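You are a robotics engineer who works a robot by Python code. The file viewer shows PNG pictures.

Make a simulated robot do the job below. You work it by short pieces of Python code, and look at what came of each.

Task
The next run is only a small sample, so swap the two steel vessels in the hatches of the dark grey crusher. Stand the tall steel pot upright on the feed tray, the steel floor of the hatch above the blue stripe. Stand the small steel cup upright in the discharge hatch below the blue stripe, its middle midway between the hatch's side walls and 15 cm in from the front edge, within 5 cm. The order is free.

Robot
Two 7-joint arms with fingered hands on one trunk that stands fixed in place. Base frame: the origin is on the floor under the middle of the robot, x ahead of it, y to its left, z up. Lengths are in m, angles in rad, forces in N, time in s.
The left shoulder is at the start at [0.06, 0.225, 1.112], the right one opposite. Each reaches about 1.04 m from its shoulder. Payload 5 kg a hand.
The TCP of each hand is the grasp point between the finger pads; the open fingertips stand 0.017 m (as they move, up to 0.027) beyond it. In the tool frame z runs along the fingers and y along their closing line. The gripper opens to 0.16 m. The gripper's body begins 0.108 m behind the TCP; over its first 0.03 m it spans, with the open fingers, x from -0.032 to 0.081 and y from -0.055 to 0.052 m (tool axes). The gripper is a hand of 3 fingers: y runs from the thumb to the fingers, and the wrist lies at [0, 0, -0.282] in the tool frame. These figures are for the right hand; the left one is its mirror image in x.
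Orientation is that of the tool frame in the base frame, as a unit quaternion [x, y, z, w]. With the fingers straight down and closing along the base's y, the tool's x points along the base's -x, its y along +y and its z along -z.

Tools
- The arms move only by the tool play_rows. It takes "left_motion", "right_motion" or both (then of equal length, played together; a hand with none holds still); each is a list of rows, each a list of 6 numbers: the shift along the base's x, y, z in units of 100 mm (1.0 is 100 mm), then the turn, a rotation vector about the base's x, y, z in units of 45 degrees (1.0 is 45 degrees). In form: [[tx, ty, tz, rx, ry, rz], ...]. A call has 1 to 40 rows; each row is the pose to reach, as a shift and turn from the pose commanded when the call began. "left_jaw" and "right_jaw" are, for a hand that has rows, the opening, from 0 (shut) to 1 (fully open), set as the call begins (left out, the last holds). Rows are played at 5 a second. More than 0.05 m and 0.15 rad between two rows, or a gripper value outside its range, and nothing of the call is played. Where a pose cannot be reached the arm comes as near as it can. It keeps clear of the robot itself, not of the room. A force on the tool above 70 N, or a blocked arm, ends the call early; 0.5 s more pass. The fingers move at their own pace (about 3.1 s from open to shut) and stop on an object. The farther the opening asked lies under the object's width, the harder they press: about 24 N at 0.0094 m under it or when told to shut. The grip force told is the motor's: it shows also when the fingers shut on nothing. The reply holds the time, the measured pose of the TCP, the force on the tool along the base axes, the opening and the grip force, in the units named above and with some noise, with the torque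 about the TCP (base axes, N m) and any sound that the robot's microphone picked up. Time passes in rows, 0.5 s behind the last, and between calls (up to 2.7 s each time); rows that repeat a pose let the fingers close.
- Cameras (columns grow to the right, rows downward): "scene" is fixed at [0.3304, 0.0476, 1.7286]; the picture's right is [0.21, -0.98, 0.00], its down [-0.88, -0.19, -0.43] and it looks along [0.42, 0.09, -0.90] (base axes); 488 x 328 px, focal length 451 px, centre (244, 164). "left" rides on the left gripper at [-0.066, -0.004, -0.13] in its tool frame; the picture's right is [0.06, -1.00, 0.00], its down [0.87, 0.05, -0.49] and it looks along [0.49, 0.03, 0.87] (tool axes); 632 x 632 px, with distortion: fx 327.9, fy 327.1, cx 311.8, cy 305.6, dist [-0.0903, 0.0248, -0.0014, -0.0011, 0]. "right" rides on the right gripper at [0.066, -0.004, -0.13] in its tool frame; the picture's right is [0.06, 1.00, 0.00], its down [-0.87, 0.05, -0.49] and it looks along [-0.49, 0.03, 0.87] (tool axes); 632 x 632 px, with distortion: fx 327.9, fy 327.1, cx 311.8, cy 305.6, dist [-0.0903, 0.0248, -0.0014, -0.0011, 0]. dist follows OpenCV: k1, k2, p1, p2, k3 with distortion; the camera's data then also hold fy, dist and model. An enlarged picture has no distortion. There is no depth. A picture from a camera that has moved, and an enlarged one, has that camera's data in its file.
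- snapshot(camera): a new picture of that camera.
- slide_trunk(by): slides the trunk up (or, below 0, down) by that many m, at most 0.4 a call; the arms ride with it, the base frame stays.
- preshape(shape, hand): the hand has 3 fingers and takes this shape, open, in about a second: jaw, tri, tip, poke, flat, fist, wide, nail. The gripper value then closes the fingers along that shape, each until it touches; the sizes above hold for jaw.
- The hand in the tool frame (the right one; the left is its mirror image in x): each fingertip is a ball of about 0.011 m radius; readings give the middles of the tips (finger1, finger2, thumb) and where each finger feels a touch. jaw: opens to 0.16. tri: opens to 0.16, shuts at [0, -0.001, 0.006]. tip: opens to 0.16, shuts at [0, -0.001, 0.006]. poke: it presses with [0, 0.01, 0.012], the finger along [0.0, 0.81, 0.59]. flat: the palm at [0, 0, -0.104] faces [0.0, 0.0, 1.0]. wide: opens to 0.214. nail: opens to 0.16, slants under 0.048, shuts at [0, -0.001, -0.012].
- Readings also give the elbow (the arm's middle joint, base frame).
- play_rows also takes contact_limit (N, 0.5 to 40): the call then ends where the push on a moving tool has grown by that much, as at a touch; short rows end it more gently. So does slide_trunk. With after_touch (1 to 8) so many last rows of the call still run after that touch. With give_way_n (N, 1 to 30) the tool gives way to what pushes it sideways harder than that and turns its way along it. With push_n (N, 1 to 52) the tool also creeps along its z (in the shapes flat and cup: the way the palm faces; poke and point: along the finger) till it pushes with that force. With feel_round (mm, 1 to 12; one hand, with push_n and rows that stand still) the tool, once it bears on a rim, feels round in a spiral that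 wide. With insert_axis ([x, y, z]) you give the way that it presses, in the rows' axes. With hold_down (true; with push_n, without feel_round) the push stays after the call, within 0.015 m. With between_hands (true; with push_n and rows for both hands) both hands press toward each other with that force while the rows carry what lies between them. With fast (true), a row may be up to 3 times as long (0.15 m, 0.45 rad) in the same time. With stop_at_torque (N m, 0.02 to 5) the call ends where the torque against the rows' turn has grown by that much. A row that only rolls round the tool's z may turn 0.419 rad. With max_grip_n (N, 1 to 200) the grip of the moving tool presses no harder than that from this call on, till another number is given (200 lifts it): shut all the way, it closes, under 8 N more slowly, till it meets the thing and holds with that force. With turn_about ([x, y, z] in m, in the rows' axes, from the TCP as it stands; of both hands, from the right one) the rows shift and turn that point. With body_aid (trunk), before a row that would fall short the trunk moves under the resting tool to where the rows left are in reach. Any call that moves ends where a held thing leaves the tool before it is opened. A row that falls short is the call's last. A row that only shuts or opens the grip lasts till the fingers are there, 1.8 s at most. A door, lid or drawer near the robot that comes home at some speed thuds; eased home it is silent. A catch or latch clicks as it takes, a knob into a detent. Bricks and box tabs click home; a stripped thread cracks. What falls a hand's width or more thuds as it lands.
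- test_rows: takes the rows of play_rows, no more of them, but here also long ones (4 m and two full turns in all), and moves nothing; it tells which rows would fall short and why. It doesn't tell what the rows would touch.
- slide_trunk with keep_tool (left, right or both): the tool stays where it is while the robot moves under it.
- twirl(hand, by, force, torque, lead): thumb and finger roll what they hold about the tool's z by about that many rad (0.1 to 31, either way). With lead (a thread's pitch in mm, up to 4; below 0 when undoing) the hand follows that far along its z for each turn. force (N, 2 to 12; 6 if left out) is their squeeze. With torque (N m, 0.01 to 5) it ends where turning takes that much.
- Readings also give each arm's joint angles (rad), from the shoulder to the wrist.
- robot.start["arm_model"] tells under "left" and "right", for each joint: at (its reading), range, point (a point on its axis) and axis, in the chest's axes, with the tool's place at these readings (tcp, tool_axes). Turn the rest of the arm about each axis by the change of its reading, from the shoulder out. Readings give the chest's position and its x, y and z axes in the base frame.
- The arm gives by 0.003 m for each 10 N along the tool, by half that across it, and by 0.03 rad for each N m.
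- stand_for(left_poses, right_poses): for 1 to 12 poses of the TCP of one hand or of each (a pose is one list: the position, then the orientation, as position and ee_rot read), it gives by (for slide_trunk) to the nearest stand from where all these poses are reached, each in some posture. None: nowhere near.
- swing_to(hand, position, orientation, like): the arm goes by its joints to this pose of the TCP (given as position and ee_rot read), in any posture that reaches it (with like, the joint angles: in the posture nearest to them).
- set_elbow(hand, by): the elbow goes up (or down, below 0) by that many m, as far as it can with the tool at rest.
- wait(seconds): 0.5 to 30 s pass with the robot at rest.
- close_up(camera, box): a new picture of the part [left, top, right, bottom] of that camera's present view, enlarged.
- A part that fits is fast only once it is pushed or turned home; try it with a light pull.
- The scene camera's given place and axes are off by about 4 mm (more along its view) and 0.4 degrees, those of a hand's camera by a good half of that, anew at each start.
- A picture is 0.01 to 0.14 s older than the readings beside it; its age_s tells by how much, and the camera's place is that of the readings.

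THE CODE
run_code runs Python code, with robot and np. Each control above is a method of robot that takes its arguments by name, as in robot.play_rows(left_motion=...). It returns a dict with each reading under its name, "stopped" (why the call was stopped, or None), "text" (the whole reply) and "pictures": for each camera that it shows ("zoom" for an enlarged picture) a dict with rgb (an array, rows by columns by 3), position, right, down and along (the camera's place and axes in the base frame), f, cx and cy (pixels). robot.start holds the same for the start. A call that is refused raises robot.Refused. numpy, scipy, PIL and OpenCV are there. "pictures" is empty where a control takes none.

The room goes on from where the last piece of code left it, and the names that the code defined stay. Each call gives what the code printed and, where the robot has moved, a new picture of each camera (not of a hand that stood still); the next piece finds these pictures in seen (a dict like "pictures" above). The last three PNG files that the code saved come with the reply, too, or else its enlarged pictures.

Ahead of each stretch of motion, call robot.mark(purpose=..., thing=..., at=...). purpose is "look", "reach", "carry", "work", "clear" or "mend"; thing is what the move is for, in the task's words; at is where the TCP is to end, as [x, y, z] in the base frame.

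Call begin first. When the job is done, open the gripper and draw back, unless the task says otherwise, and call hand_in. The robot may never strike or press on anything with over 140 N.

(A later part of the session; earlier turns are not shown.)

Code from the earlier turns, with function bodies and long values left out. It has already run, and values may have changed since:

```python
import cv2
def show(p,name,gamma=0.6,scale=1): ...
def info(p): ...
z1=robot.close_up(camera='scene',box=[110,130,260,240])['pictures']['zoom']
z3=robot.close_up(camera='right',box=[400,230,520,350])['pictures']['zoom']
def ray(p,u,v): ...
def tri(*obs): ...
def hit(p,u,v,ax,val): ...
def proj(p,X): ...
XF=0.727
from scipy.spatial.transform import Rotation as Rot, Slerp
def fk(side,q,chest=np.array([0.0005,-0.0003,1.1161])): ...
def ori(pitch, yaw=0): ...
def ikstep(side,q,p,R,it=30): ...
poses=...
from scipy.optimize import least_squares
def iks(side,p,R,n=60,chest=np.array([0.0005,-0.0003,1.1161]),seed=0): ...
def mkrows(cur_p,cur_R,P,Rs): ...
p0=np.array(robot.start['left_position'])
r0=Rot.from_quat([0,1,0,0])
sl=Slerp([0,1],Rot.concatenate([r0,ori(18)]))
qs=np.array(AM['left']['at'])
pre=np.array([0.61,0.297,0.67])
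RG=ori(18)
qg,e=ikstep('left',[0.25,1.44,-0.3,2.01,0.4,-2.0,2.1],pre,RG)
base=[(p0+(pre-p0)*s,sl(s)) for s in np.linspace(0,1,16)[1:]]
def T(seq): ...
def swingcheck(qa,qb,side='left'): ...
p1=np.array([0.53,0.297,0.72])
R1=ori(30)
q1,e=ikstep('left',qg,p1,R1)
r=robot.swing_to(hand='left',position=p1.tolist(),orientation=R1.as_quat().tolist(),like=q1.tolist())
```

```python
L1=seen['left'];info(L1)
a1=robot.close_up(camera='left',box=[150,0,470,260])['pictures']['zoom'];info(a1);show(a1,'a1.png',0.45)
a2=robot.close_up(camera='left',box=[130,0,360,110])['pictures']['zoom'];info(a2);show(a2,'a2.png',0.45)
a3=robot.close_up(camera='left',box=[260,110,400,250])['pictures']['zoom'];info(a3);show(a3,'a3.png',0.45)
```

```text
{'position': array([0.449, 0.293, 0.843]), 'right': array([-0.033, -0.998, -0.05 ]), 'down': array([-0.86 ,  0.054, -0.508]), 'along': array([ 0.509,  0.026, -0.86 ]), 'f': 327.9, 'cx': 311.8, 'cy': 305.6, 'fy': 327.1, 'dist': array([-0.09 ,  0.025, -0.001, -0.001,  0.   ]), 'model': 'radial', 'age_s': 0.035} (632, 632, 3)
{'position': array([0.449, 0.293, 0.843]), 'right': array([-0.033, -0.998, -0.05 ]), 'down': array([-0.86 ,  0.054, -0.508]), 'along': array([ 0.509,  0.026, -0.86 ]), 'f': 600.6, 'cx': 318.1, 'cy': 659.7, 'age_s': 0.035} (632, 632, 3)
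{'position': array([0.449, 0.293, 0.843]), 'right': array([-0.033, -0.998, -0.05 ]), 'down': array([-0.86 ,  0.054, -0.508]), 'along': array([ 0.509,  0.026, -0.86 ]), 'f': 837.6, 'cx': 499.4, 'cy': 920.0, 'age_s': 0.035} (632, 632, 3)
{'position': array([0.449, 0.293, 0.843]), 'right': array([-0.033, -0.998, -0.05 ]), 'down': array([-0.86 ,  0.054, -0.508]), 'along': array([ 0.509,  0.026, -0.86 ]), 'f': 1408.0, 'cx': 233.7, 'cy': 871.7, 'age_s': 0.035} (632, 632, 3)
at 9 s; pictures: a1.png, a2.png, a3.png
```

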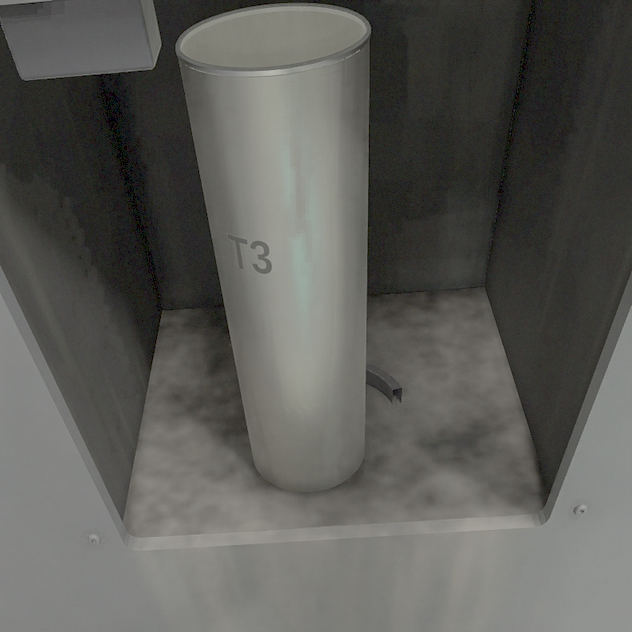

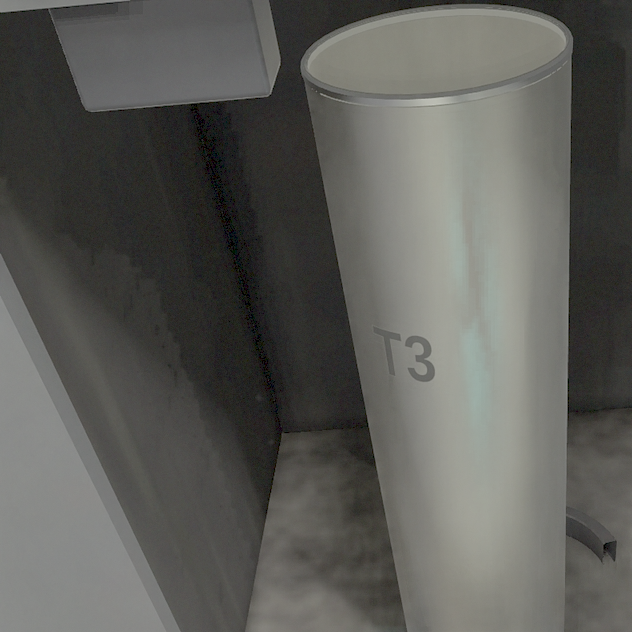

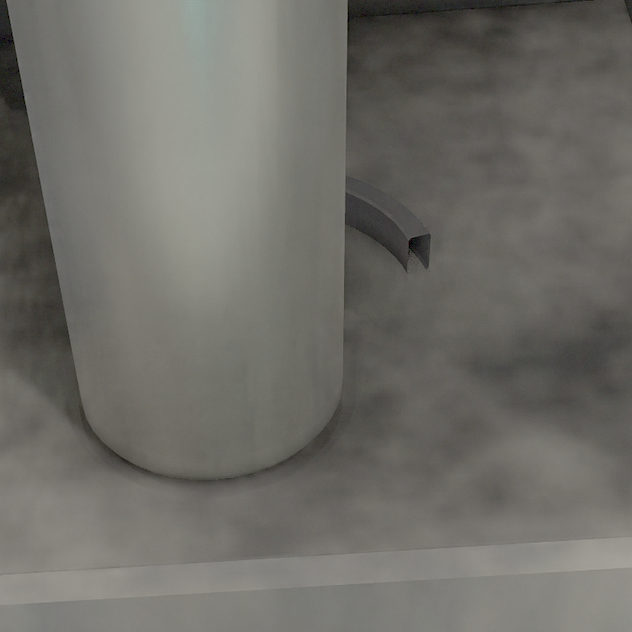

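```python
np.set_printoptions(precision=4,suppress=True,linewidth=160)
print('bolt LBR',tri((z1,426,262),(z3,29,178),(a1,580,510)))
print('bolt LBL',tri((z1,92,194),(a1,94,539)))
print('corner BR',tri((z1,406,261),(z3,65,174),(a1,544,525)))
print('corner BL',tri((z1,114,201),(a1,131,551)))
print('bolt LTL',tri((z1,29,87),(L1,73,18)))
print('on face: BR',hit(a1,544,525,0,XF),'BL',hit(a1,131,551,0,XF),'top edge',hit(a2,0,12,0,XF),hit(a2,140,0,0,XF))
print('side edges',hit(a1,0,290,0,XF),hit(a1,632,318,0,XF))
for zf in (0.535,0.54):
    print('zf',zf)
    print(' floor back',hit(a1,162,310,2,zf),hit(a1,486,287,2,zf),'front',hit(a1,124,537,2,zf),hit(a1,541,512,2,zf))
    print(' pot base',hit(a3,205,479,2,zf),hit(a3,82,400,2,zf),hit(a3,343,385,2,zf))
    print(' rail foot',hit(a3,408,273,2,zf),hit(a3,429,269,2,zf),hit(a3,346,222,2,zf))
    f=hit(a3,429,269,2,zf);print(' rail top',hit(a3,430,233,0,f[0]))
for xc in (0.808,0.813,0.818):
    print(xc,'rim L',hit(a2,301,68,0,xc),'R',hit(a2,573,41,0,xc),'front',hit(a2,440,98,0,xc-0.04),'back',hit(a2,437,5,0,xc+0.04))
for xb in (0.745,0.76,0.78):
    print('box',xb,hit(a2,87,111,0,xb),hit(a2,270,96,0,xb))
```

```text
bolt LBR (array([0.7267, 0.1266, 0.546 ]), [0.0018, 0.0011, 0.0008])
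bolt LBL (array([0.7249, 0.4473, 0.5484]), [0.0001, 0.0001])
corner BR (array([0.7277, 0.1466, 0.5337]), [0.0022, 0.002, 0.0007])
corner BL (array([0.7284, 0.4296, 0.5307]), [0.0008, 0.0008])
bolt LTL (array([0.7265, 0.4489, 0.7727]), [0.0005, 0.0005])
on face: BR [0.727  0.1473 0.5338] BL [0.727  0.4281 0.5322] top edge [0.727  0.4004 0.7892] [0.727  0.3681 0.7892]
side edges [0.727  0.4307 0.7051] [0.727  0.1439 0.6731]
zf 0.535
 floor back [1.0165 0.435  0.535 ] [1.0173 0.1357 0.535 ] front [0.7376 0.4334 0.535 ] [0.7377 0.1473 0.535 ]
 pot base [0.77   0.3066 0.535 ] [0.8084 0.3451 0.535 ] [0.8078 0.2619 0.535 ]
 rail foot [0.8604 0.2363 0.535 ] [0.8618 0.2291 0.535 ] [0.8898 0.2549 0.535 ]
 rail top [0.8618 0.2297 0.5485]
zf 0.54
 floor back [1.0073 0.4327 0.54  ] [1.0081 0.1383 0.54  ] front [0.7329 0.4312 0.54  ] [0.733  0.1497 0.54  ]
 pot base [0.7648 0.3064 0.54  ] [0.8025 0.3443 0.54  ] [0.8019 0.2624 0.54  ]
 rail foot [0.8537 0.2372 0.54  ] [0.8551 0.2302 0.54  ] [0.8826 0.2556 0.54  ]
 rail top [0.8551 0.2308 0.5533]
0.808 rim L [0.808  0.3468 0.7568] R [0.808  0.2631 0.7579] front [0.768  0.3036 0.7581] back [0.848  0.3047 0.7594]
0.813 rim L [0.813  0.3476 0.7556] R [0.813  0.2626 0.7567] front [0.773  0.3037 0.7568] back [0.853  0.3048 0.7584]
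0.818 rim L [0.818  0.3483 0.7544] R [0.818  0.2622 0.7555] front [0.778  0.3039 0.7554] back [0.858  0.305  0.7574]
box 0.745 [0.745  0.3949 0.7671] [0.745  0.3467 0.7671]
box 0.76 [0.76   0.4001 0.7632] [0.76   0.3494 0.7633]
box 0.78 [0.78   0.407  0.7581] [0.78   0.3531 0.7582]
at 9 s; pictures: none, as the robot has not moved
```

```python
from scipy.interpolate import splprep, splev
cmd={'left':[p1.copy(),R1],'right':[np.array([0.5211,-0.1063,1.131]),Rot.from_quat([0,1,0,0])]}
def ease(n):
    t=np.arange(1,n+1)/n
    return 0.5*(t*t*(3-2*t))+0.5*(0.5-0.5*np.cos(np.pi*t))
def bez(pts,s):
    pts=[np.array(p,float) for p in pts]
    while len(pts)>1: pts=[a*(1-s)+b*s for a,b in zip(pts[:-1],pts[1:])]
    return pts[0]
def path(side,ctrl,Rend,n):
    pa,Ra=cmd[side];sl=Slerp([0,1],Rot.concatenate([Ra,Rend]))
    return [(bez([pa]+list(ctrl),s),sl(min(s,1))) for s in ease(n)]
def torows(side,seq): return mkrows(cmd[side][0],cmd[side][1],[a for a,b in seq],[b for a,b in seq])
def brief(r,side='left'):
    for k in ['stopped','clock']+[side+'_'+x for x in ['position','ee_rot','ft_force','ft_torque','opening','finger_force','fingertips','joint angles','elbow']]+['chest position']:
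        print(k,r.get(k))
def play(left=None,right=None,test=False,**kw):
    a={}
    if left is not None:a['left_motion']=torows('left',left)
    if right is not None:a['right_motion']=torows('right',right)
    if test:
        print(robot.test_rows(**a)['text']);return
    r=robot.play_rows(**a,**kw)
    for s,seq in (('left',left),('right',right)):
        if seq is not None:
            cmd[s]=[np.array(seq[-1][0]),seq[-1][1]] if r['stopped'] is None else [np.array(r[s+'_position']),Rot.from_quat(r[s+'_ee_rot'])]
    return r
RP=ori(12)
lseq=path('left',[[0.60,0.302,0.665],[0.69,0.304,0.655]],RP,12)
rseq=path('right',[[0.47,-0.42,1.17]],cmd['right'][1],12)
t=robot.test_rows(left_motion=torows('left',lseq),right_motion=torows('right',rseq));print(t['text'])
if 'every row is in reach' in t['text'] and 'short' not in t['text']:
    robot.mark(purpose='reach',thing='tall steel pot',at=[0.812,0.304,0.645])
    r=play(lseq,rseq,left_jaw=0.78);print(r['text'])
```

```text
every row is in reach
left fingertips at the last pose, as now bent (base frame): [[0.699, 0.395, 0.668], [0.693, 0.395, 0.639], [0.695, 0.212, 0.654]]
right fingertips at the last pose, as now bent (base frame): [[0.455, -0.33, 1.162], [0.485, -0.33, 1.162], [0.47, -0.512, 1.163]]
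clock: 12.6
left_position: [0.691, 0.3036, 0.6552]
left_ee_rot: [0.0, 0.777, 0.0, 0.629]
left_ft_force: [0.3, -0.6, 0.2]
left_ft_torque: [-0.01, 0.0, 0.02]
left_opening: 0.1231
left_finger_force: 0.1
left_shape: jaw
left_fingertips: [[-0.0146, 0.0731, 0.0062], [0.0151, 0.0725, 0.0067], [0.0005, -0.0746, 0.0052]]
left_joint angles: [0.297, 1.499, -0.258, 1.754, 0.316, -1.876, 2.035]
left_elbow: [0.4405, 0.3403, 1.0616]
right_position: [0.4702, -0.4203, 1.1684]
right_ee_rot: [0.0, 1.0, 0.0, -0.001]
right_ft_force: [0.9, 0.5, 0.0]
right_ft_torque: [0.02, 0.02, -0.01]
right_opening: 0.1601
right_finger_force: 0.1
right_shape: jaw
right_fingertips: [[0.0149, 0.0904, 0.0055], [-0.0152, 0.0895, 0.0056], [0.0006, -0.0918, 0.005]]
right_joint angles: [-0.073, 0.058, -0.257, 1.681, -0.82, 1.618, -2.169]
right_elbow: [0.1227, -0.3642, 1.4851]
left joints allow a turn about the tool's z of: [5.934, -2.793]
right joints allow a turn about the tool's z of: [5.061, -0.698]
trunk travel left (down, up): [-0.5, 0.09]
chest position: [0.0003, 0.0006, 1.118]
chest axes: [[1.0, 0.0, -0.0002], [0.0, 1.0, 0.0], [0.0002, 0.0, 1.0]]
at 13 s; pictures: scene, right, left
```

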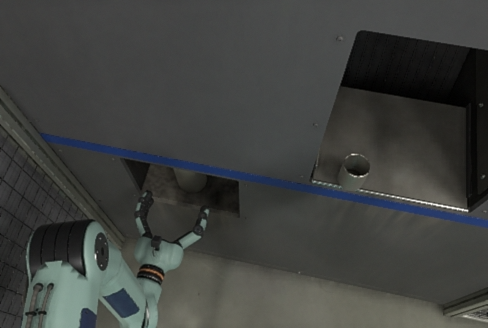

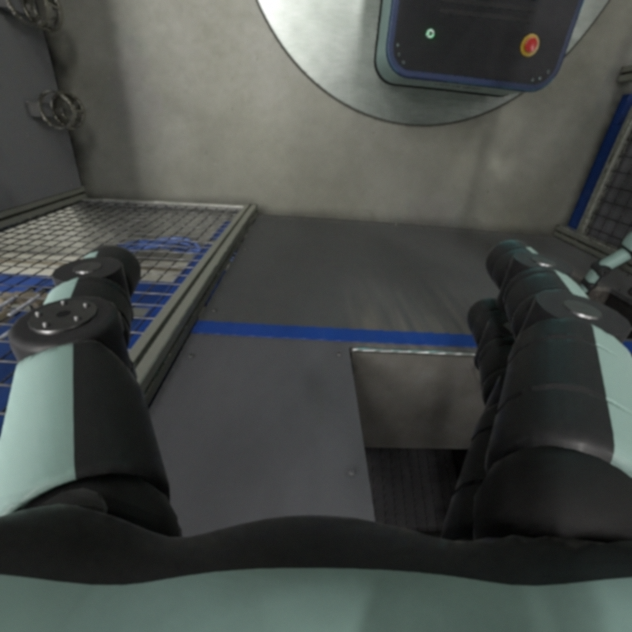

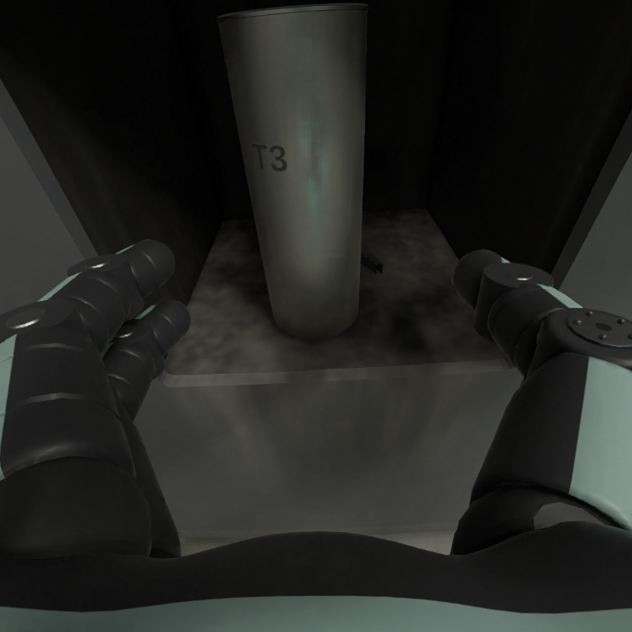

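```python
L2=seen['left']
b1=robot.close_up(camera='left',box=[130,0,530,400])['pictures']['zoom'];info(b1);show(b1,'b1.png',0.5)
b2=robot.close_up(camera='scene',box=[110,150,260,300])['pictures']['zoom'];info(b2);show(b2,'b2.png',0.6,2)
b3=robot.close_up(camera='scene',box=[290,20,488,230])['pictures']['zoom'];info(b3);show(b3,'b3.png',0.6,2)
```

```text
{'position': array([0.5765, 0.299 , 0.7458]), 'right': array([-0.0144, -0.998 , -0.0614]), 'down': array([-0.6616,  0.0555, -0.7478]), 'along': array([ 0.7497,  0.0299, -0.661 ]), 'f': 478.4, 'cx': 285.3, 'cy': 485.5, 'age_s': 0.023} (632, 632, 3)
{'position': array([0.3304, 0.0476, 1.7286]), 'right': array([ 0.2074, -0.9782,  0.    ]), 'down': array([-0.8822, -0.1871, -0.4322]), 'along': array([ 0.4228,  0.0896, -0.9018]), 'f': 985.3, 'cx': 373.0, 'cy': 30.6, 'age_s': 0.026} (328, 488, 3)
{'position': array([0.3304, 0.0476, 1.7286]), 'right': array([ 0.2074, -0.9782,  0.    ]), 'down': array([-0.8822, -0.1871, -0.4322]), 'along': array([ 0.4228,  0.0896, -0.9018]), 'f': 703.8, 'cx': 106.9, 'cy': 224.9, 'age_s': 0.026} (328, 488, 3)
at 13 s; pictures: b1.png, b2.png, b3.png
```

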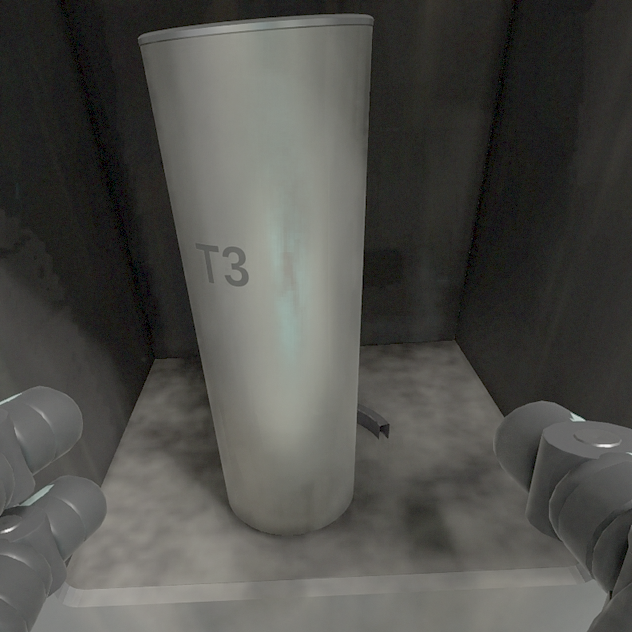

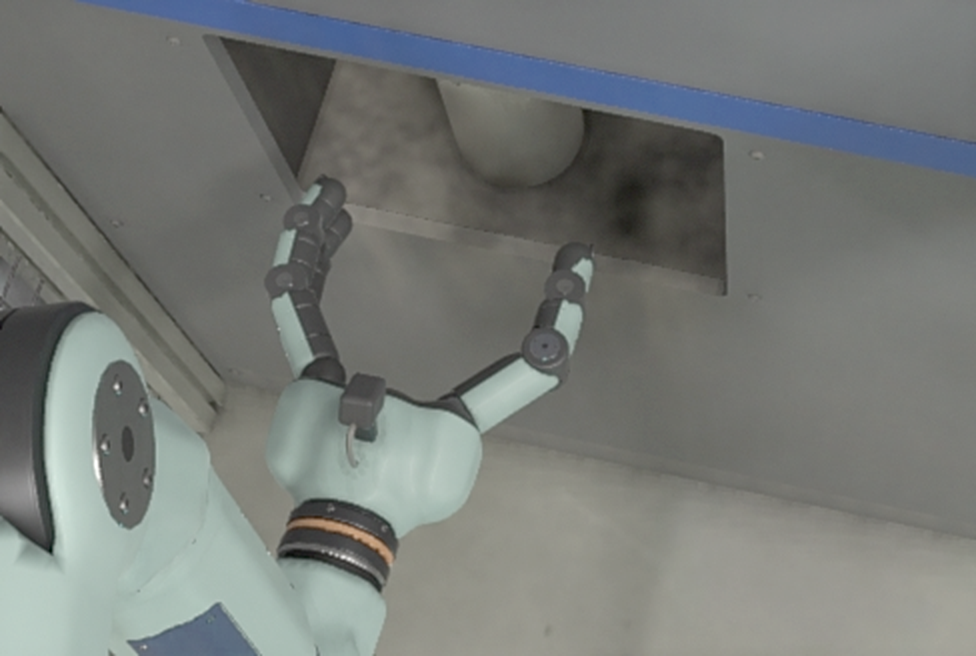

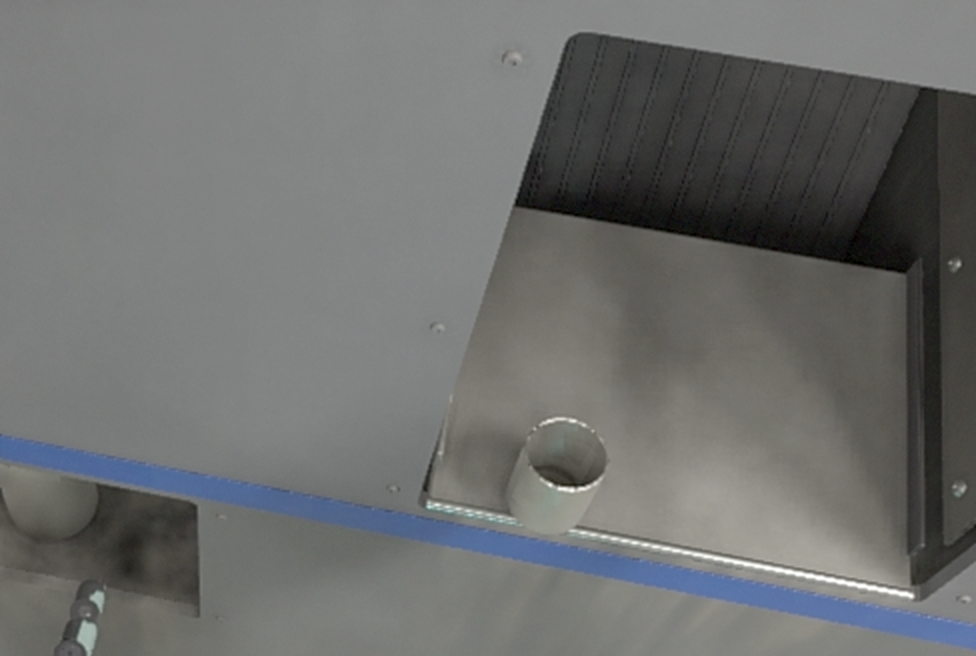

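```python
def fitcyl(obs,x0):
    rays=[ray(p,u,v) for p,u,v in obs]
    def f(x):
        return [abs(np.cross(np.r_[x[:2]-o[:2],0],np.r_[d[:2]/np.linalg.norm(d[:2]),0])[2])-x[2] for o,d in rays]
    r=least_squares(f,x0);return r.x,r.fun
obsL=[(b1,144,60),(b1,229,495),(b1,371,40),(b1,354,480),(a2,306,100),(a3,76,370),(a2,570,80),(a3,343,370)]
obsS=[(b2,438/2,82/2),(b2,456/2,145/2),(b2,584/2,120/2),(z3,275,420),(z3,440,326)]
print(fitcyl(obsL,[0.81,0.3,0.04]));print(fitcyl(obsL+obsS,[0.81,0.3,0.04]))
print('T3',tri((b1,236,266),(a2,421,358)))
print('rail',tri((b1,389,426),(a3,430,234)),tri((b1,388,439),(a3,429,269)))
print('back corners',tri((b1,155,359),(a1,162,310)),tri((b1,455,340),(a1,486,287)))
print('base front',hit(b1,292,535,2,0.534),hit(a3,205,479,2,0.534))
print('front edge',hit(b1,330,596,0,XF),hit(b1,330,579,2,0.534))
print('rim',hit(b1,139,38,0,0.806),hit(b1,373,18,0,0.806))
# finger tips in the picture vs readings
Rl=Rot.from_quat(r['left_ee_rot']);tips=Rl.apply(r['left_fingertips'])+r['left_position'];print(proj(b1,tips),proj(b2,tips)*2)
```

```text
(array([0.8279, 0.3053, 0.0436]), array([ 0.0007, -0.0002, -0.0008,  0.0002,  0.0007, -0.0012, -0.0006,  0.0012]))
(array([0.8156, 0.3049, 0.0422]), array([ 0.0001, -0.0008, -0.0015, -0.0006,  0.0007, -0.0012, -0.0005,  0.0012, -0.0008,  0.0011,  0.001 ,  0.0003,  0.0011]))
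T3 (array([0.78  , 0.3191, 0.6858]), [0.0006, 0.0006])
rail (array([0.901 , 0.2235, 0.5192]), [0.0008, 0.0008]) (array([0.9025, 0.2228, 0.5044]), [0.0003, 0.0003])
back corners (array([1.0223, 0.4366, 0.5317]), [0.0003, 0.0003]) (array([1.0602, 0.1242, 0.5124]), [0.0006, 0.0006])
base front [0.7716 0.3052 0.534 ] [0.7711 0.3067 0.534 ]
front edge [0.727  0.2862 0.5337] [0.7378 0.2853 0.534 ]
rim [0.806  0.3463 0.7554] [0.806  0.2649 0.7554]
[[ 41.4754 421.9707]
 [ 71.4569 503.6207]
 [523.1936 440.344 ]] [[322.8344 182.986 ]
 [330.4786 210.4749]
 [570.3691 248.1038]]
at 13 s; pictures: none, as the robot has not moved
```

```python
G=np.array([0.811,0.3053,0.646])
robot.mark(purpose='reach',thing='tall steel pot',at=G.tolist())
r=play(path('left',[G],RP,8));brief(r)
if r['stopped'] is None:
    r=play([(G,RP)]*4,left_jaw=0.0);print(r['text'])
```

```text
stopped None
clock 14.5
left_position [0.8118, 0.3046, 0.6467]
left_ee_rot [0.002, 0.777, -0.002, 0.63]
left_ft_force [0.4, -0.7, -0.4]
left_ft_torque [0.02, 0.01, 0.0]
left_opening 0.1231
left_finger_force 0.0
left_fingertips [[-0.0146, 0.0731, 0.0062], [0.0151, 0.0725, 0.0067], [0.0005, -0.0746, 0.0052]]
left_joint angles [0.187, 1.578, -0.339, 1.37, 0.241, -1.463, 2.011]
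left_elbow [0.4508, 0.2951, 1.0453]
chest position [0.0002, -0.0005, 1.1165]
clock: 17.9
left_position: [0.8114, 0.3049, 0.6468]
left_ee_rot: [0.001, 0.777, -0.002, 0.63]
left_ft_force: [-0.2, 0.6, 0.7]
left_mean force: [-0.16, 0.46, 0.26]
left_ft_torque: [-0.02, -0.01, 0.03]
left_opening: 0.077
left_finger_force: 24.4
left_shape: jaw
left_fingertips: [[-0.0152, 0.0533, 0.0062], [0.0144, 0.0531, 0.006], [-0.0001, -0.0472, 0.0046]]
left_touch: [[-0.015, 0.0464, 0.0076], [0.0155, 0.045, 0.0084], [-0.0003, -0.0381, 0.0069]]
left_joint angles: [0.187, 1.578, -0.339, 1.372, 0.241, -1.463, 2.011]
left_elbow: [0.4508, 0.2951, 1.0453]
right_position: [0.4702, -0.4203, 1.1685]
right_ee_rot: [0.0, 1.0, 0.0, 0.0]
right_ft_force: [-0.4, 0.4, 0.4]
right_mean force: [0.08, 0.04, 0.01]
right_ft_torque: [0.01, 0.0, -0.01]
right_opening: 0.1601
right_finger_force: 0.0
right_shape: jaw
right_fingertips: [[0.0149, 0.0904, 0.0055], [-0.0152, 0.0895, 0.0056], [0.0006, -0.0918, 0.005]]
right_joint angles: [-0.073, 0.056, -0.255, 1.677, -0.822, 1.621, -2.173]
right_elbow: [0.124, -0.3663, 1.4842]
left joints allow a turn about the tool's z of: [5.76, -2.618]
trunk travel left (down, up): [-0.5, 0.09]
chest position: [0.0001, -0.0004, 1.1165]
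chest axes: [[1.0, 0.0001, 0.0], [-0.0001, 1.0, 0.0], [0.0, 0.0, 1.0]]
at 18 s; pictures: scene, left
```

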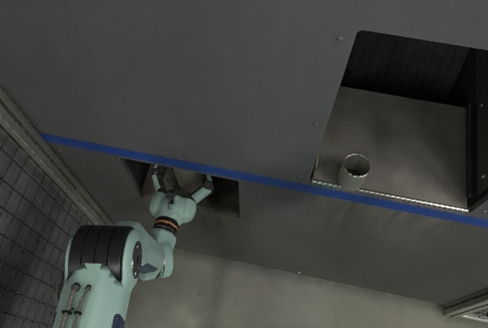

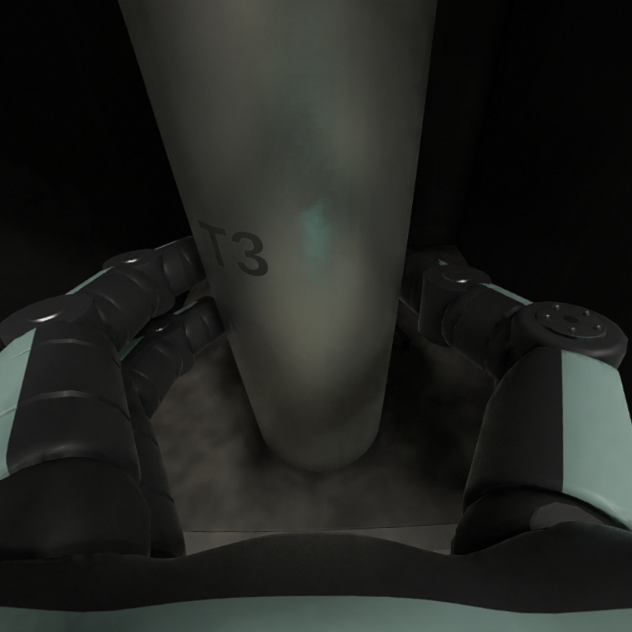

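```python
def edges(p,rows_,name=None):
    g=cv2.GaussianBlur(p['rgb'].astype(np.float32).mean(2),(0,0),1.0);out=[]
    for v,ul,ur in rows_:
        d=np.gradient(np.log(g[v-2:v+3].mean(0)+8))
        a=ul-12+np.argmax(d[ul-12:ul+12]);b=ur-12+np.argmin(d[ur-12:ur+12]);out+=[(p,a,v),(p,b,v)]
    return out
def fitaxis(obs,zref,r0=0.0415):
    rays=[ray(p,u,v) for p,u,v in obs]
    def f(x):
        c=np.array([x[0],x[1],zref]);a=np.array([x[2],x[3],1]);a/=np.linalg.norm(a)
        return [abs((c-o)@np.cross(a,d))/np.linalg.norm(np.cross(a,d))-r0 for o,d in rays]
    rr=least_squares(f,[rays[0][0][0]+0.12,rays[0][0][1],0,0]);return rr.x,np.abs(rr.fun).max()
ER=[(15,124,436),(60,140,430),(120,163,421),(180,186,413),(380,245,388),(410,256,383)]
o=edges(seen['left'],ER);print([(u,v) for _,u,v in o]);print(fitaxis(o,0.646))
robot.mark(purpose='carry',thing='tall steel pot',at=[0.83,-0.2,0.975])
r=play(path('left',[G+[0,0,0.014],G+[-0.004,-0.02,0.013]],RP,5));brief(r);print(r.get('left_touch'))
```

```text
[(np.int64(122), 15), (np.int64(436), 15), (np.int64(136), 60), (np.int64(430), 60), (np.int64(155), 120), (np.int64(423), 120), (np.int64(174), 180), (np.int64(416), 180), (np.int64(241), 380), (np.int64(387), 380), (np.int64(252), 410), (np.int64(382), 410)]
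(array([0.8147, 0.3061, 0.0046, 0.0047]), np.float64(0.00012236844334260338))
stopped None
clock 19.4
left_position [0.8065, 0.2853, 0.6591]
left_ee_rot [0.0, 0.778, -0.001, 0.628]
left_ft_force [-0.1, -1.0, -7.9]
left_ft_torque [-0.03, 0.07, -0.02]
left_opening 0.077
left_finger_force 24.1
left_fingertips [[-0.015, 0.053, 0.0057], [0.0151, 0.0515, 0.0058], [-0.0001, -0.0472, 0.0046]]
left_joint angles [0.159, 1.543, -0.307, 1.442, 0.272, -1.487, 1.981]
left_elbow [0.4566, 0.2895, 1.0601]
chest position [0.0007, -0.0003, 1.1165]
[[-0.0154, 0.0465, 0.0074], [0.0148, 0.0449, 0.0074], [-0.0004, -0.0378, 0.0067]]
at 19 s; pictures: scene, left
```

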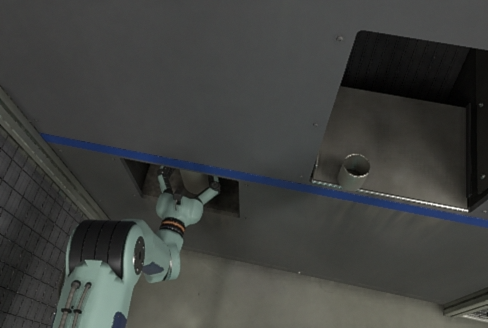

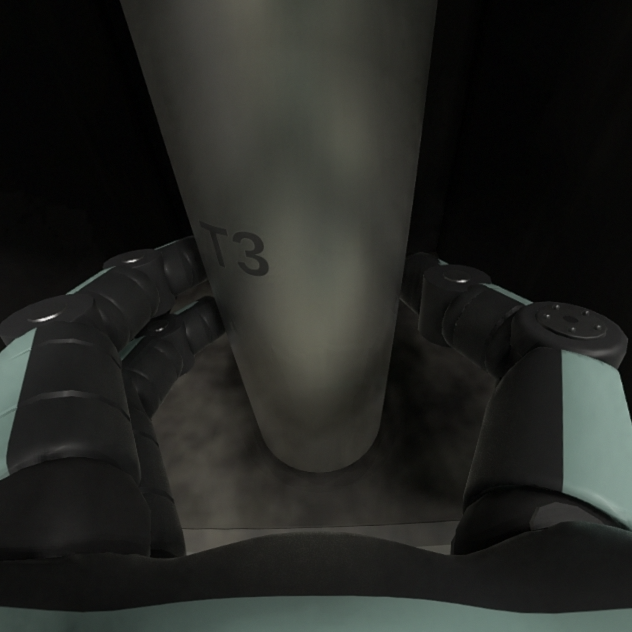

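```python
def polypath(W,rad,n,vfun=None):
    W=[np.array(w,float) for w in W];P=[W[0]]
    for i in range(1,len(W)-1):
        a=W[i]-W[i-1];b=W[i+1]-W[i];ra,rb=rad[i-1]
        A=W[i]-a/np.linalg.norm(a)*ra;B=W[i]+b/np.linalg.norm(b)*rb
        P+=[P[-1]+(A-P[-1])*s for s in np.linspace(0,1,60)[1:]]
        P+=[bez([A,W[i],B],s) for s in np.linspace(0,1,60)[1:]]
    P+=[P[-1]+(W[-1]-P[-1])*s for s in np.linspace(0,1,60)[1:]]
    P=np.array(P);ds=np.linalg.norm(np.diff(P,axis=0),axis=1);s=np.r_[0,np.cumsum(ds)];Ltot=s[-1]
    sm=(s[1:]+s[:-1])/2
    v=np.minimum(1,np.sqrt(np.minimum(sm,Ltot-sm)/0.12+0.004))
    if vfun is not None: v=np.minimum(v,vfun((P[1:]+P[:-1])/2))
    t=np.r_[0,np.cumsum(ds/v)];tt=np.arange(1,n+1)/n*t[-1]
    return np.stack([np.interp(tt,t,P[:,k]) for k in range(3)],1),np.interp(tt,t,s)/Ltot
slowin=lambda P:np.clip(1-(P[:,0]-0.635)/0.03*0.35,0.65,1)
c=cmd['left'][0]
PP,ss=polypath([c,[0.63,0.285,0.661],[0.63,-0.203,1.002],[0.83,-0.203,0.998]],[(0.045,0.09),(0.09,0.04)],38,slowin)
print(PP,np.linalg.norm(np.diff(PP,axis=0),axis=1).max())
seq=[(p,RP) for p in PP]
play(seq,test=True)
```

```text
[[ 0.8024  0.2853  0.6591]
 [ 0.7935  0.2853  0.6592]
 [ 0.7802  0.2853  0.6593]
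 [ 0.7625  0.2852  0.6595]
 [ 0.7416  0.2852  0.6597]
 [ 0.7205  0.2852  0.66  ]
 [ 0.6994  0.2851  0.6602]
 [ 0.6783  0.2851  0.6605]
 [ 0.6574  0.2815  0.6632]
 [ 0.6401  0.2645  0.6752]
 [ 0.632   0.2392  0.6929]
 [ 0.63    0.2127  0.7115]
 [ 0.63    0.1861  0.7301]
 [ 0.63    0.1595  0.7487]
 [ 0.63    0.1329  0.7673]
 [ 0.63    0.1062  0.7859]
 [ 0.63    0.0796  0.8045]
 [ 0.63    0.053   0.8231]
 [ 0.63    0.0264  0.8417]
 [ 0.63   -0.0002  0.8603]
 [ 0.63   -0.0269  0.8789]
 [ 0.63   -0.0535  0.8975]
 [ 0.63   -0.0801  0.9161]
 [ 0.63   -0.1067  0.9347]
 [ 0.63   -0.1333  0.9533]
 [ 0.6322 -0.1599  0.9718]
 [ 0.6404 -0.1852  0.9894]
 [ 0.6587 -0.2013  1.0002]
 [ 0.6799 -0.203   1.001 ]
 [ 0.701  -0.203   1.0006]
 [ 0.7221 -0.203   1.0002]
 [ 0.7432 -0.203   0.9997]
 [ 0.7643 -0.203   0.9993]
 [ 0.7852 -0.203   0.9989]
 [ 0.803  -0.203   0.9985]
 [ 0.8163 -0.203   0.9983]
 [ 0.8252 -0.203   0.9981]
 [ 0.83   -0.203   0.998 ]] 0.03247401230615924
every row is in reach
left fingertips at the last pose, as now bent (base frame): [[0.839, -0.15, 1.011], [0.833, -0.151, 0.982], [0.835, -0.25, 0.997]]
at 19 s; pictures: scene
```

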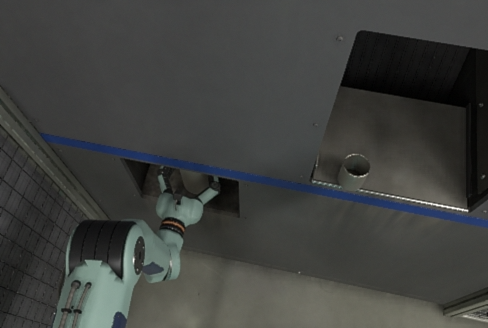

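```python
robot.mark(purpose='carry',thing='tall steel pot',at=[0.83,-0.203,0.975])
r=play(seq);print(r['text'])
```

```text
clock: 27.5
left_position: [0.8292, -0.2034, 0.9977]
left_ee_rot: [0.001, 0.777, -0.001, 0.629]
left_ft_force: [-0.1, 0.2, -8.2]
left_ft_torque: [-0.03, 0.05, -0.01]
left_opening: 0.0768
left_finger_force: 24.2
left_shape: jaw
left_fingertips: [[-0.015, 0.053, 0.0057], [0.0151, 0.0515, 0.0058], [-0.0001, -0.0472, 0.0046]]
left_touch: [[-0.0149, 0.0449, 0.0083], [0.0149, 0.0437, 0.0083], [0.0007, -0.0375, 0.0063]]
left_joint angles: [-0.279, 1.429, 0.688, 1.265, 0.948, -1.504, 0.819]
left_elbow: [0.4377, 0.1076, 1.1806]
right_position: [0.4715, -0.4222, 1.1685]
right_ee_rot: [0.0, 1.0, 0.001, 0.0]
right_ft_force: [-0.4, 0.4, -0.5]
right_ft_torque: [0.0, 0.02, -0.02]
right_opening: 0.1601
right_finger_force: 0.1
right_shape: jaw
right_fingertips: [[0.0149, 0.0904, 0.0055], [-0.0152, 0.0895, 0.0056], [0.0006, -0.0918, 0.005]]
right_joint angles: [-0.115, 0.058, -0.298, 1.674, -0.82, 1.625, -2.176]
right_elbow: [0.1223, -0.3678, 1.4826]
left joints allow a turn about the tool's z of: [4.014, -2.793]
trunk travel left (down, up): [-0.5, 0.09]
chest position: [0.001, 0.0001, 1.1167]
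chest axes: [[1.0, 0.0, -0.0006], [0.0, 1.0, 0.0003], [0.0006, -0.0003, 1.0]]
at 28 s; pictures: scene, left
```

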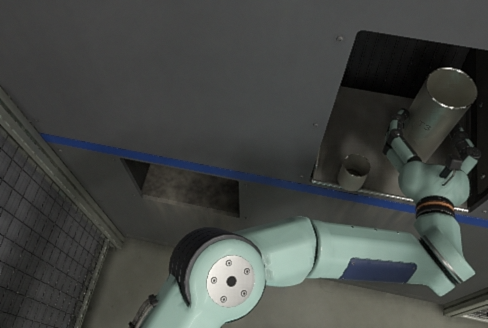

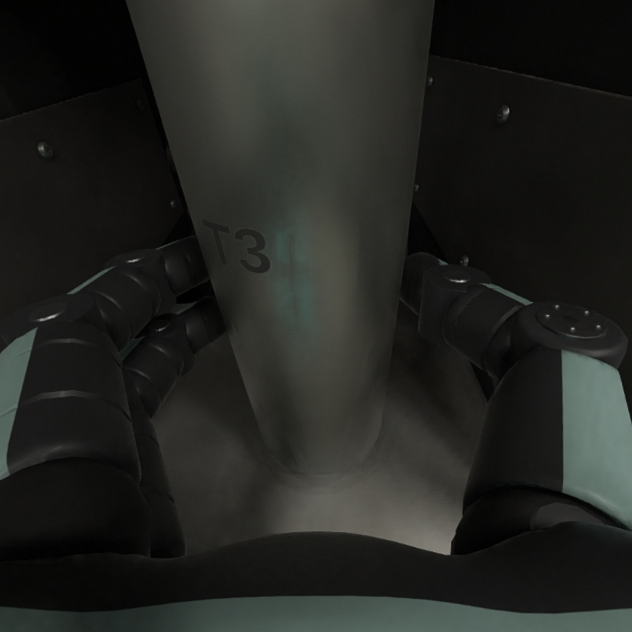

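```python
L3=seen['left']
o=edges(L3,[(15,130,432),(60,143,427),(120,160,420),(180,177,414),(380,241,388),(410,251,384)]);print([(int(u),v) for _,u,v in o]);x,e=fitaxis(o,0.998);print(x,e,np.degrees(x[2:]))
c1=robot.close_up(camera='scene',box=[310,50,488,220])['pictures']['zoom'];info(c1);show(c1,'c1.png',0.6,2)
c2=robot.close_up(camera='left',box=[200,340,440,580])['pictures']['zoom'];info(c2);show(c2,'c2.png',0.5)
```

```text
[(129, 15), (433, 15), (143, 60), (428, 60), (160, 120), (421, 120), (178, 180), (414, 180), (242, 380), (387, 380), (252, 410), (382, 410)]
[ 0.8363 -0.203   0.0249  0.0012] 0.00013214325173219882 [1.4284 0.0677]
{'position': array([0.3304, 0.0476, 1.7286]), 'right': array([ 0.2074, -0.9782,  0.    ]), 'down': array([-0.8822, -0.1871, -0.4322]), 'along': array([ 0.4228,  0.0896, -0.9018]), 'f': 869.4, 'cx': 17.2, 'cy': 220.0, 'age_s': 0.028} (328, 488, 3)
{'position': array([ 0.7159, -0.2089,  1.089 ]), 'right': array([-0.0134, -0.9981, -0.0602]), 'down': array([-0.6619,  0.0541, -0.7476]), 'along': array([ 0.7495,  0.0299, -0.6613]), 'f': 793.2, 'cx': 293.2, 'cy': -83.7, 'age_s': 0.026} (632, 632, 3)
at 28 s; pictures: c1.png, c2.png
```

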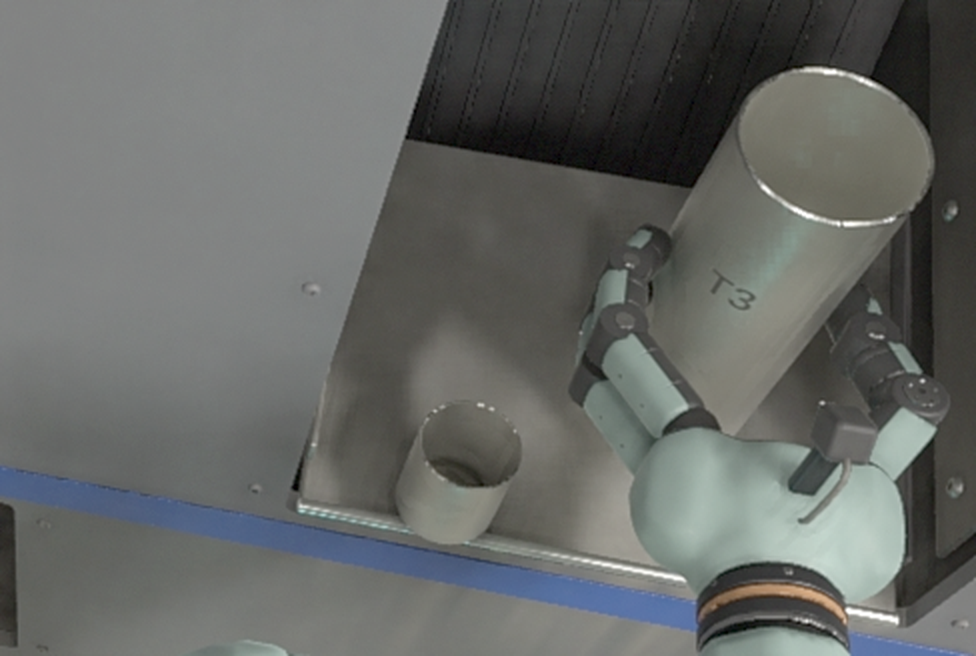

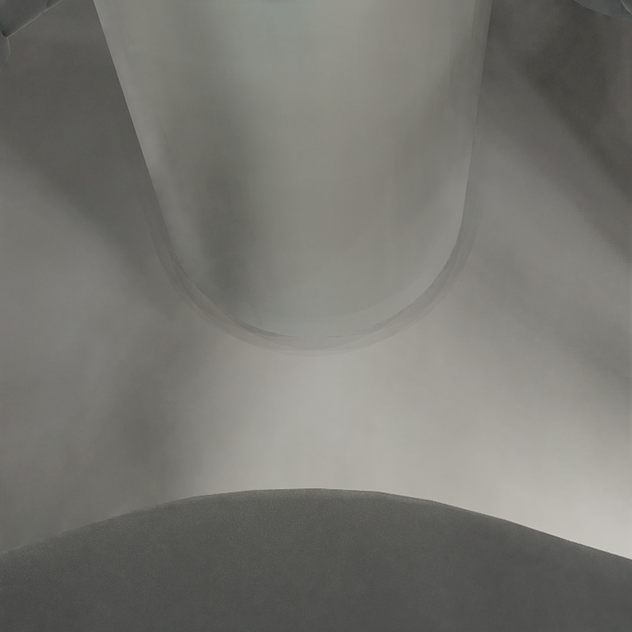

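```python
RP2=ori(10.8);c=cmd['left'][0].copy()
zs=[0.993,0.988,0.984,0.981,0.978,0.976,0.974,0.972,0.970,0.968,0.966]
seq=[(np.array([c[0],c[1],z]),ori(12-1.2*min(1,(i+1)/3))) for i,z in enumerate(zs)]
r=play(seq,contact_limit=6);print(r['text'])
```

```text
clock: 29.4
left_position: [0.8317, -0.2032, 0.9834]
left_ee_rot: [0.0, 0.772, 0.001, 0.636]
left_ft_force: [0.1, -0.2, -8.8]
left_ft_torque: [-0.03, 0.06, 0.03]
left_opening: 0.0768
left_finger_force: 23.6
left_shape: jaw
left_fingertips: [[-0.015, 0.053, 0.0057], [0.0151, 0.0515, 0.0058], [-0.0001, -0.0472, 0.0046]]
left_touch: [[-0.0147, 0.0451, 0.0086], [0.0152, 0.0439, 0.0076], [0.0, -0.0385, 0.0073]]
left_joint angles: [-0.279, 1.456, 0.665, 1.255, 0.916, -1.511, 0.853]
left_elbow: [0.4394, 0.101, 1.1715]
right_position: [0.47, -0.4212, 1.1732]
right_ee_rot: [0.0, 1.0, 0.001, 0.0]
right_ft_force: [-1.1, -0.4, -0.4]
right_ft_torque: [0.0, 0.03, 0.03]
right_opening: 0.1601
right_finger_force: 0.1
right_shape: jaw
right_fingertips: [[0.0149, 0.0904, 0.0055], [-0.0152, 0.0895, 0.0056], [0.0006, -0.0918, 0.005]]
right_joint angles: [-0.117, 0.056, -0.298, 1.663, -0.826, 1.639, -2.183]
right_elbow: [0.1223, -0.3678, 1.4826]
left joints allow a turn about the tool's z of: [4.189, -2.793]
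trunk travel left (down, up): [-0.499, 0.091]
chest position: [0.0011, 0.0001, 1.1166]
chest axes: [[1.0, 0.0, -0.0007], [0.0, 1.0, 0.0003], [0.0007, -0.0003, 1.0]]
stopped in row 7 (left hand): the force on the tool changed by as much as was asked; the commanded pose now lies on the row's line, as far along as the tool got
at 29 s; pictures: scene, right, left
```

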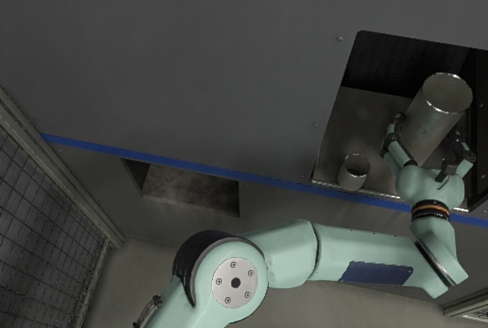

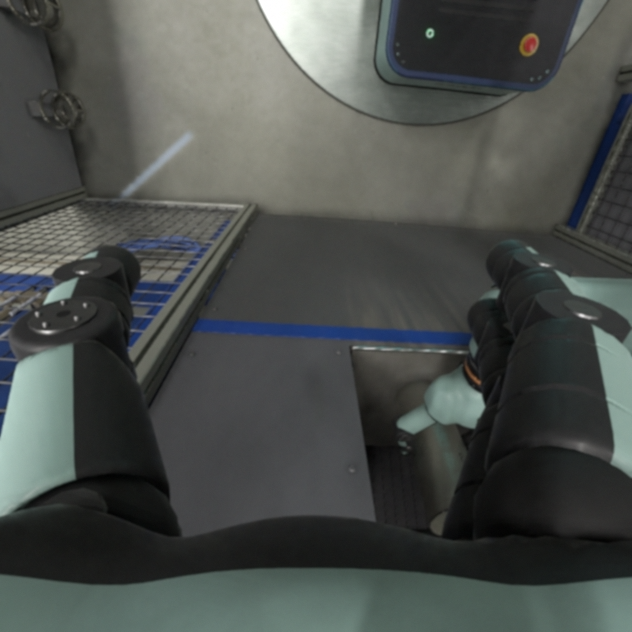

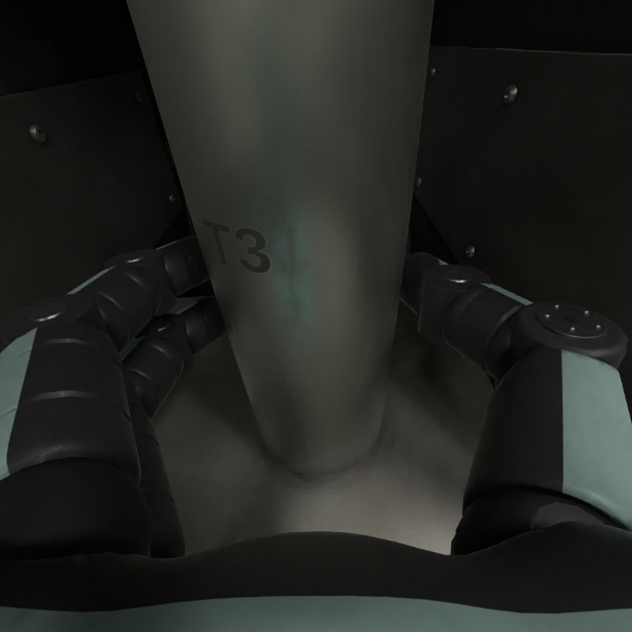

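```python
c,Rc=cmd['left'][0].copy(),cmd['left'][1]
r=play([(c+[0,0,-d],Rc) for d in (0.0015,0.003,0.003,0.003)]);brief(r);print(r.get('left_mean force'))
```

```text
stopped None
clock 30.2
left_position [0.8301, -0.203, 0.9811]
left_ee_rot [0.0, 0.771, 0.001, 0.636]
left_ft_force [0.1, -0.2, -7.0]
left_ft_torque [-0.06, 0.08, 0.01]
left_opening 0.0768
left_finger_force 24.2
left_fingertips [[-0.015, 0.053, 0.0057], [0.0151, 0.0515, 0.0058], [-0.0001, -0.0472, 0.0046]]
left_joint angles [-0.279, 1.459, 0.663, 1.257, 0.913, -1.515, 0.859]
left_elbow [0.4403, 0.1041, 1.1726]
chest position [0.0011, 0.0001, 1.1167]
[0.06, -0.33, -7.88]
at 30 s; pictures: scene
```

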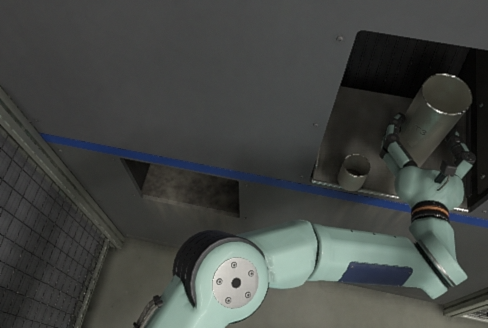

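```python
c,Rc=cmd['left'][0].copy(),cmd['left'][1]
r=play([(c+[0,0,-d],Rc) for d in (0.0015,0.0025,0.0025,0.0025)]);brief(r);print(r.get('left_mean force'))
```

```text
stopped None
clock 31.1
left_position [0.8304, -0.203, 0.9806]
left_ee_rot [-0.001, 0.77, 0.001, 0.638]
left_ft_force [-0.3, 1.4, -2.8]
left_ft_torque [-0.04, 0.06, 0.02]
left_opening 0.0768
left_finger_force 24.3
left_fingertips [[-0.015, 0.053, 0.0057], [0.0151, 0.0515, 0.0058], [-0.0001, -0.0472, 0.0046]]
left_joint angles [-0.281, 1.463, 0.661, 1.251, 0.909, -1.515, 0.862]
left_elbow [0.4399, 0.1014, 1.1689]
chest position [0.0007, 0.0002, 1.1168]
[-0.08, 0.91, -3.64]
at 31 s; pictures: scene
```

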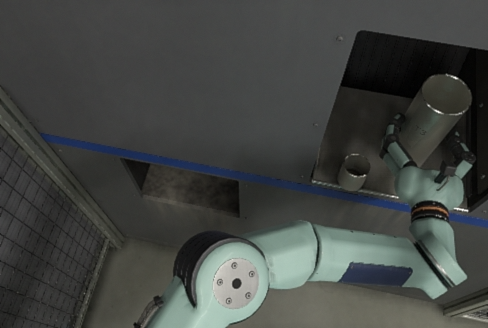

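```python
def handpts(p,R,op):
    t=op/2+0.011;pts=[]
    for xs,sg in ((-0.015,1),(0.015,1),(0,-1)):
        chain=[np.array([xs,sg*0.035,-0.1]),np.array([xs,sg*0.07,-0.042]),np.array([xs,sg*t,0.006])]
        for a,b in zip(chain[:-1],chain[1:]): pts+=[a+(b-a)*s for s in np.linspace(0,1,7)]
    return R.apply(np.array(pts))+p
def dcyl(P,c,r_,z0,z1):
    dr=np.maximum(np.linalg.norm(P[:,:2]-c,axis=1)-r_,0);dz=np.maximum(np.maximum(z0-P[:,2],P[:,2]-z1),0);return (np.hypot(dr,dz)-0.012).min()
def dwall(P):  # left jamb of the upper hatch
    return (np.hypot(np.maximum(XF-P[:,0],0),np.maximum(-0.01-P[:,1],0))-0.012).min()
CUP=np.array([0.748,-0.091]);POT=np.array([0.836,-0.203])
RC=ori(20,10)
c,Rc=cmd['left'][0].copy(),cmd['left'][1]
preC=np.array([0.665,-0.1055,0.93])
ss=ease(15);sl=Slerp([0,1],Rot.concatenate([Rc,RC]))
seq=[(c,Rc)]+[(bez([c,[0.72,-0.203,0.982],[0.63,-0.203,0.985],[0.635,-0.125,0.945],preC],s),sl(np.clip((s-0.2)/0.8,0,1))) for s in ss]
for p,R in seq:
    H=handpts(p,R,0.108);print(p,round(dcyl(H,CUP,0.026,0.867,0.931),3),round(dcyl(H,POT,0.042,0.867,1.09),3),round(dwall(H),3))
GC=np.array([0.745,-0.0915,0.908])
H=handpts(GC,RC,0.078);print('at cup',dcyl(H,CUP,0.026,0.867,0.931),dcyl(H,POT,0.042,0.867,1.09),dwall(H),H[:,2].min()-0.012)
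play(seq+[(GC,RC)],test=True)
```

```text
[ 0.8317 -0.2032  0.9779] 0.039 0.011 0.111
[ 0.8264 -0.2032  0.9781] 0.037 0.011 0.111
[ 0.8115 -0.2031  0.9786] 0.034 0.013 0.111
[ 0.7887 -0.2028  0.9793] 0.031 0.022 0.111
[ 0.7607 -0.2017  0.9798] 0.028 0.04 0.11
[ 0.7306 -0.1988  0.9793] 0.026 0.062 0.11
[ 0.702  -0.193   0.9773] 0.033 0.083 0.107
[ 0.6781 -0.1835  0.9732] 0.045 0.101 0.104
[ 0.6609 -0.1706  0.967 ] 0.056 0.113 0.101
[ 0.6512 -0.1554  0.9593] 0.065 0.119 0.096
[ 0.6482 -0.14    0.951 ] 0.068 0.12 0.088
[ 0.6502 -0.1265  0.9433] 0.067 0.118 0.079
[ 0.6548 -0.1163  0.9372] 0.065 0.113 0.07
[ 0.6598 -0.1098  0.933 ] 0.063 0.109 0.063
[ 0.6636 -0.1065  0.9307] 0.062 0.105 0.059
[ 0.665  -0.1055  0.93  ] 0.061 0.104 0.057
at cup 0.012038891694734141 0.04545857631522186 0.012786658179324655 0.8798524898282574
every row is in reach
left fingertips at the last pose, as now bent (base frame): [[0.745, -0.037, 0.921], [0.735, -0.04, 0.893], [0.756, -0.137, 0.907]]
at 31 s; pictures: scene
```

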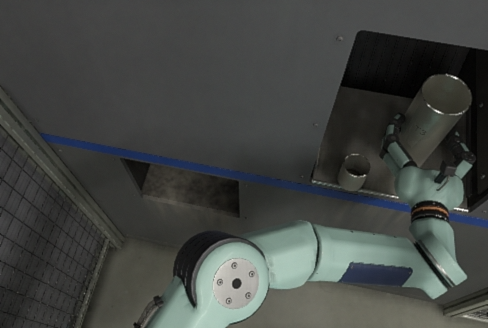

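```python
robot.mark(purpose='clear',thing='tall steel pot',at=preC.tolist())
seq2=[seq[0]]*3+seq[1:]
r=play(seq2,left_jaw=0.69);brief(r)
```

```text
stopped None
clock 36.9
left_position [0.6633, -0.1039, 0.9306]
left_ee_rot [-0.069, 0.814, 0.049, 0.574]
left_ft_force [0.0, 0.1, 0.2]
left_ft_torque [0.0, 0.02, -0.01]
left_opening 0.1111
left_finger_force 0.1
left_fingertips [[-0.015, 0.0659, 0.0058], [0.0151, 0.066, 0.0058], [-0.0008, -0.0669, 0.0054]]
left_joint angles [-0.171, 1.358, 0.726, 1.862, 1.429, -2.183, 1.424]
left_elbow [0.4496, 0.1564, 1.1955]
chest position [0.0004, 0.0, 1.1145]
at 37 s; pictures: scene, left
```

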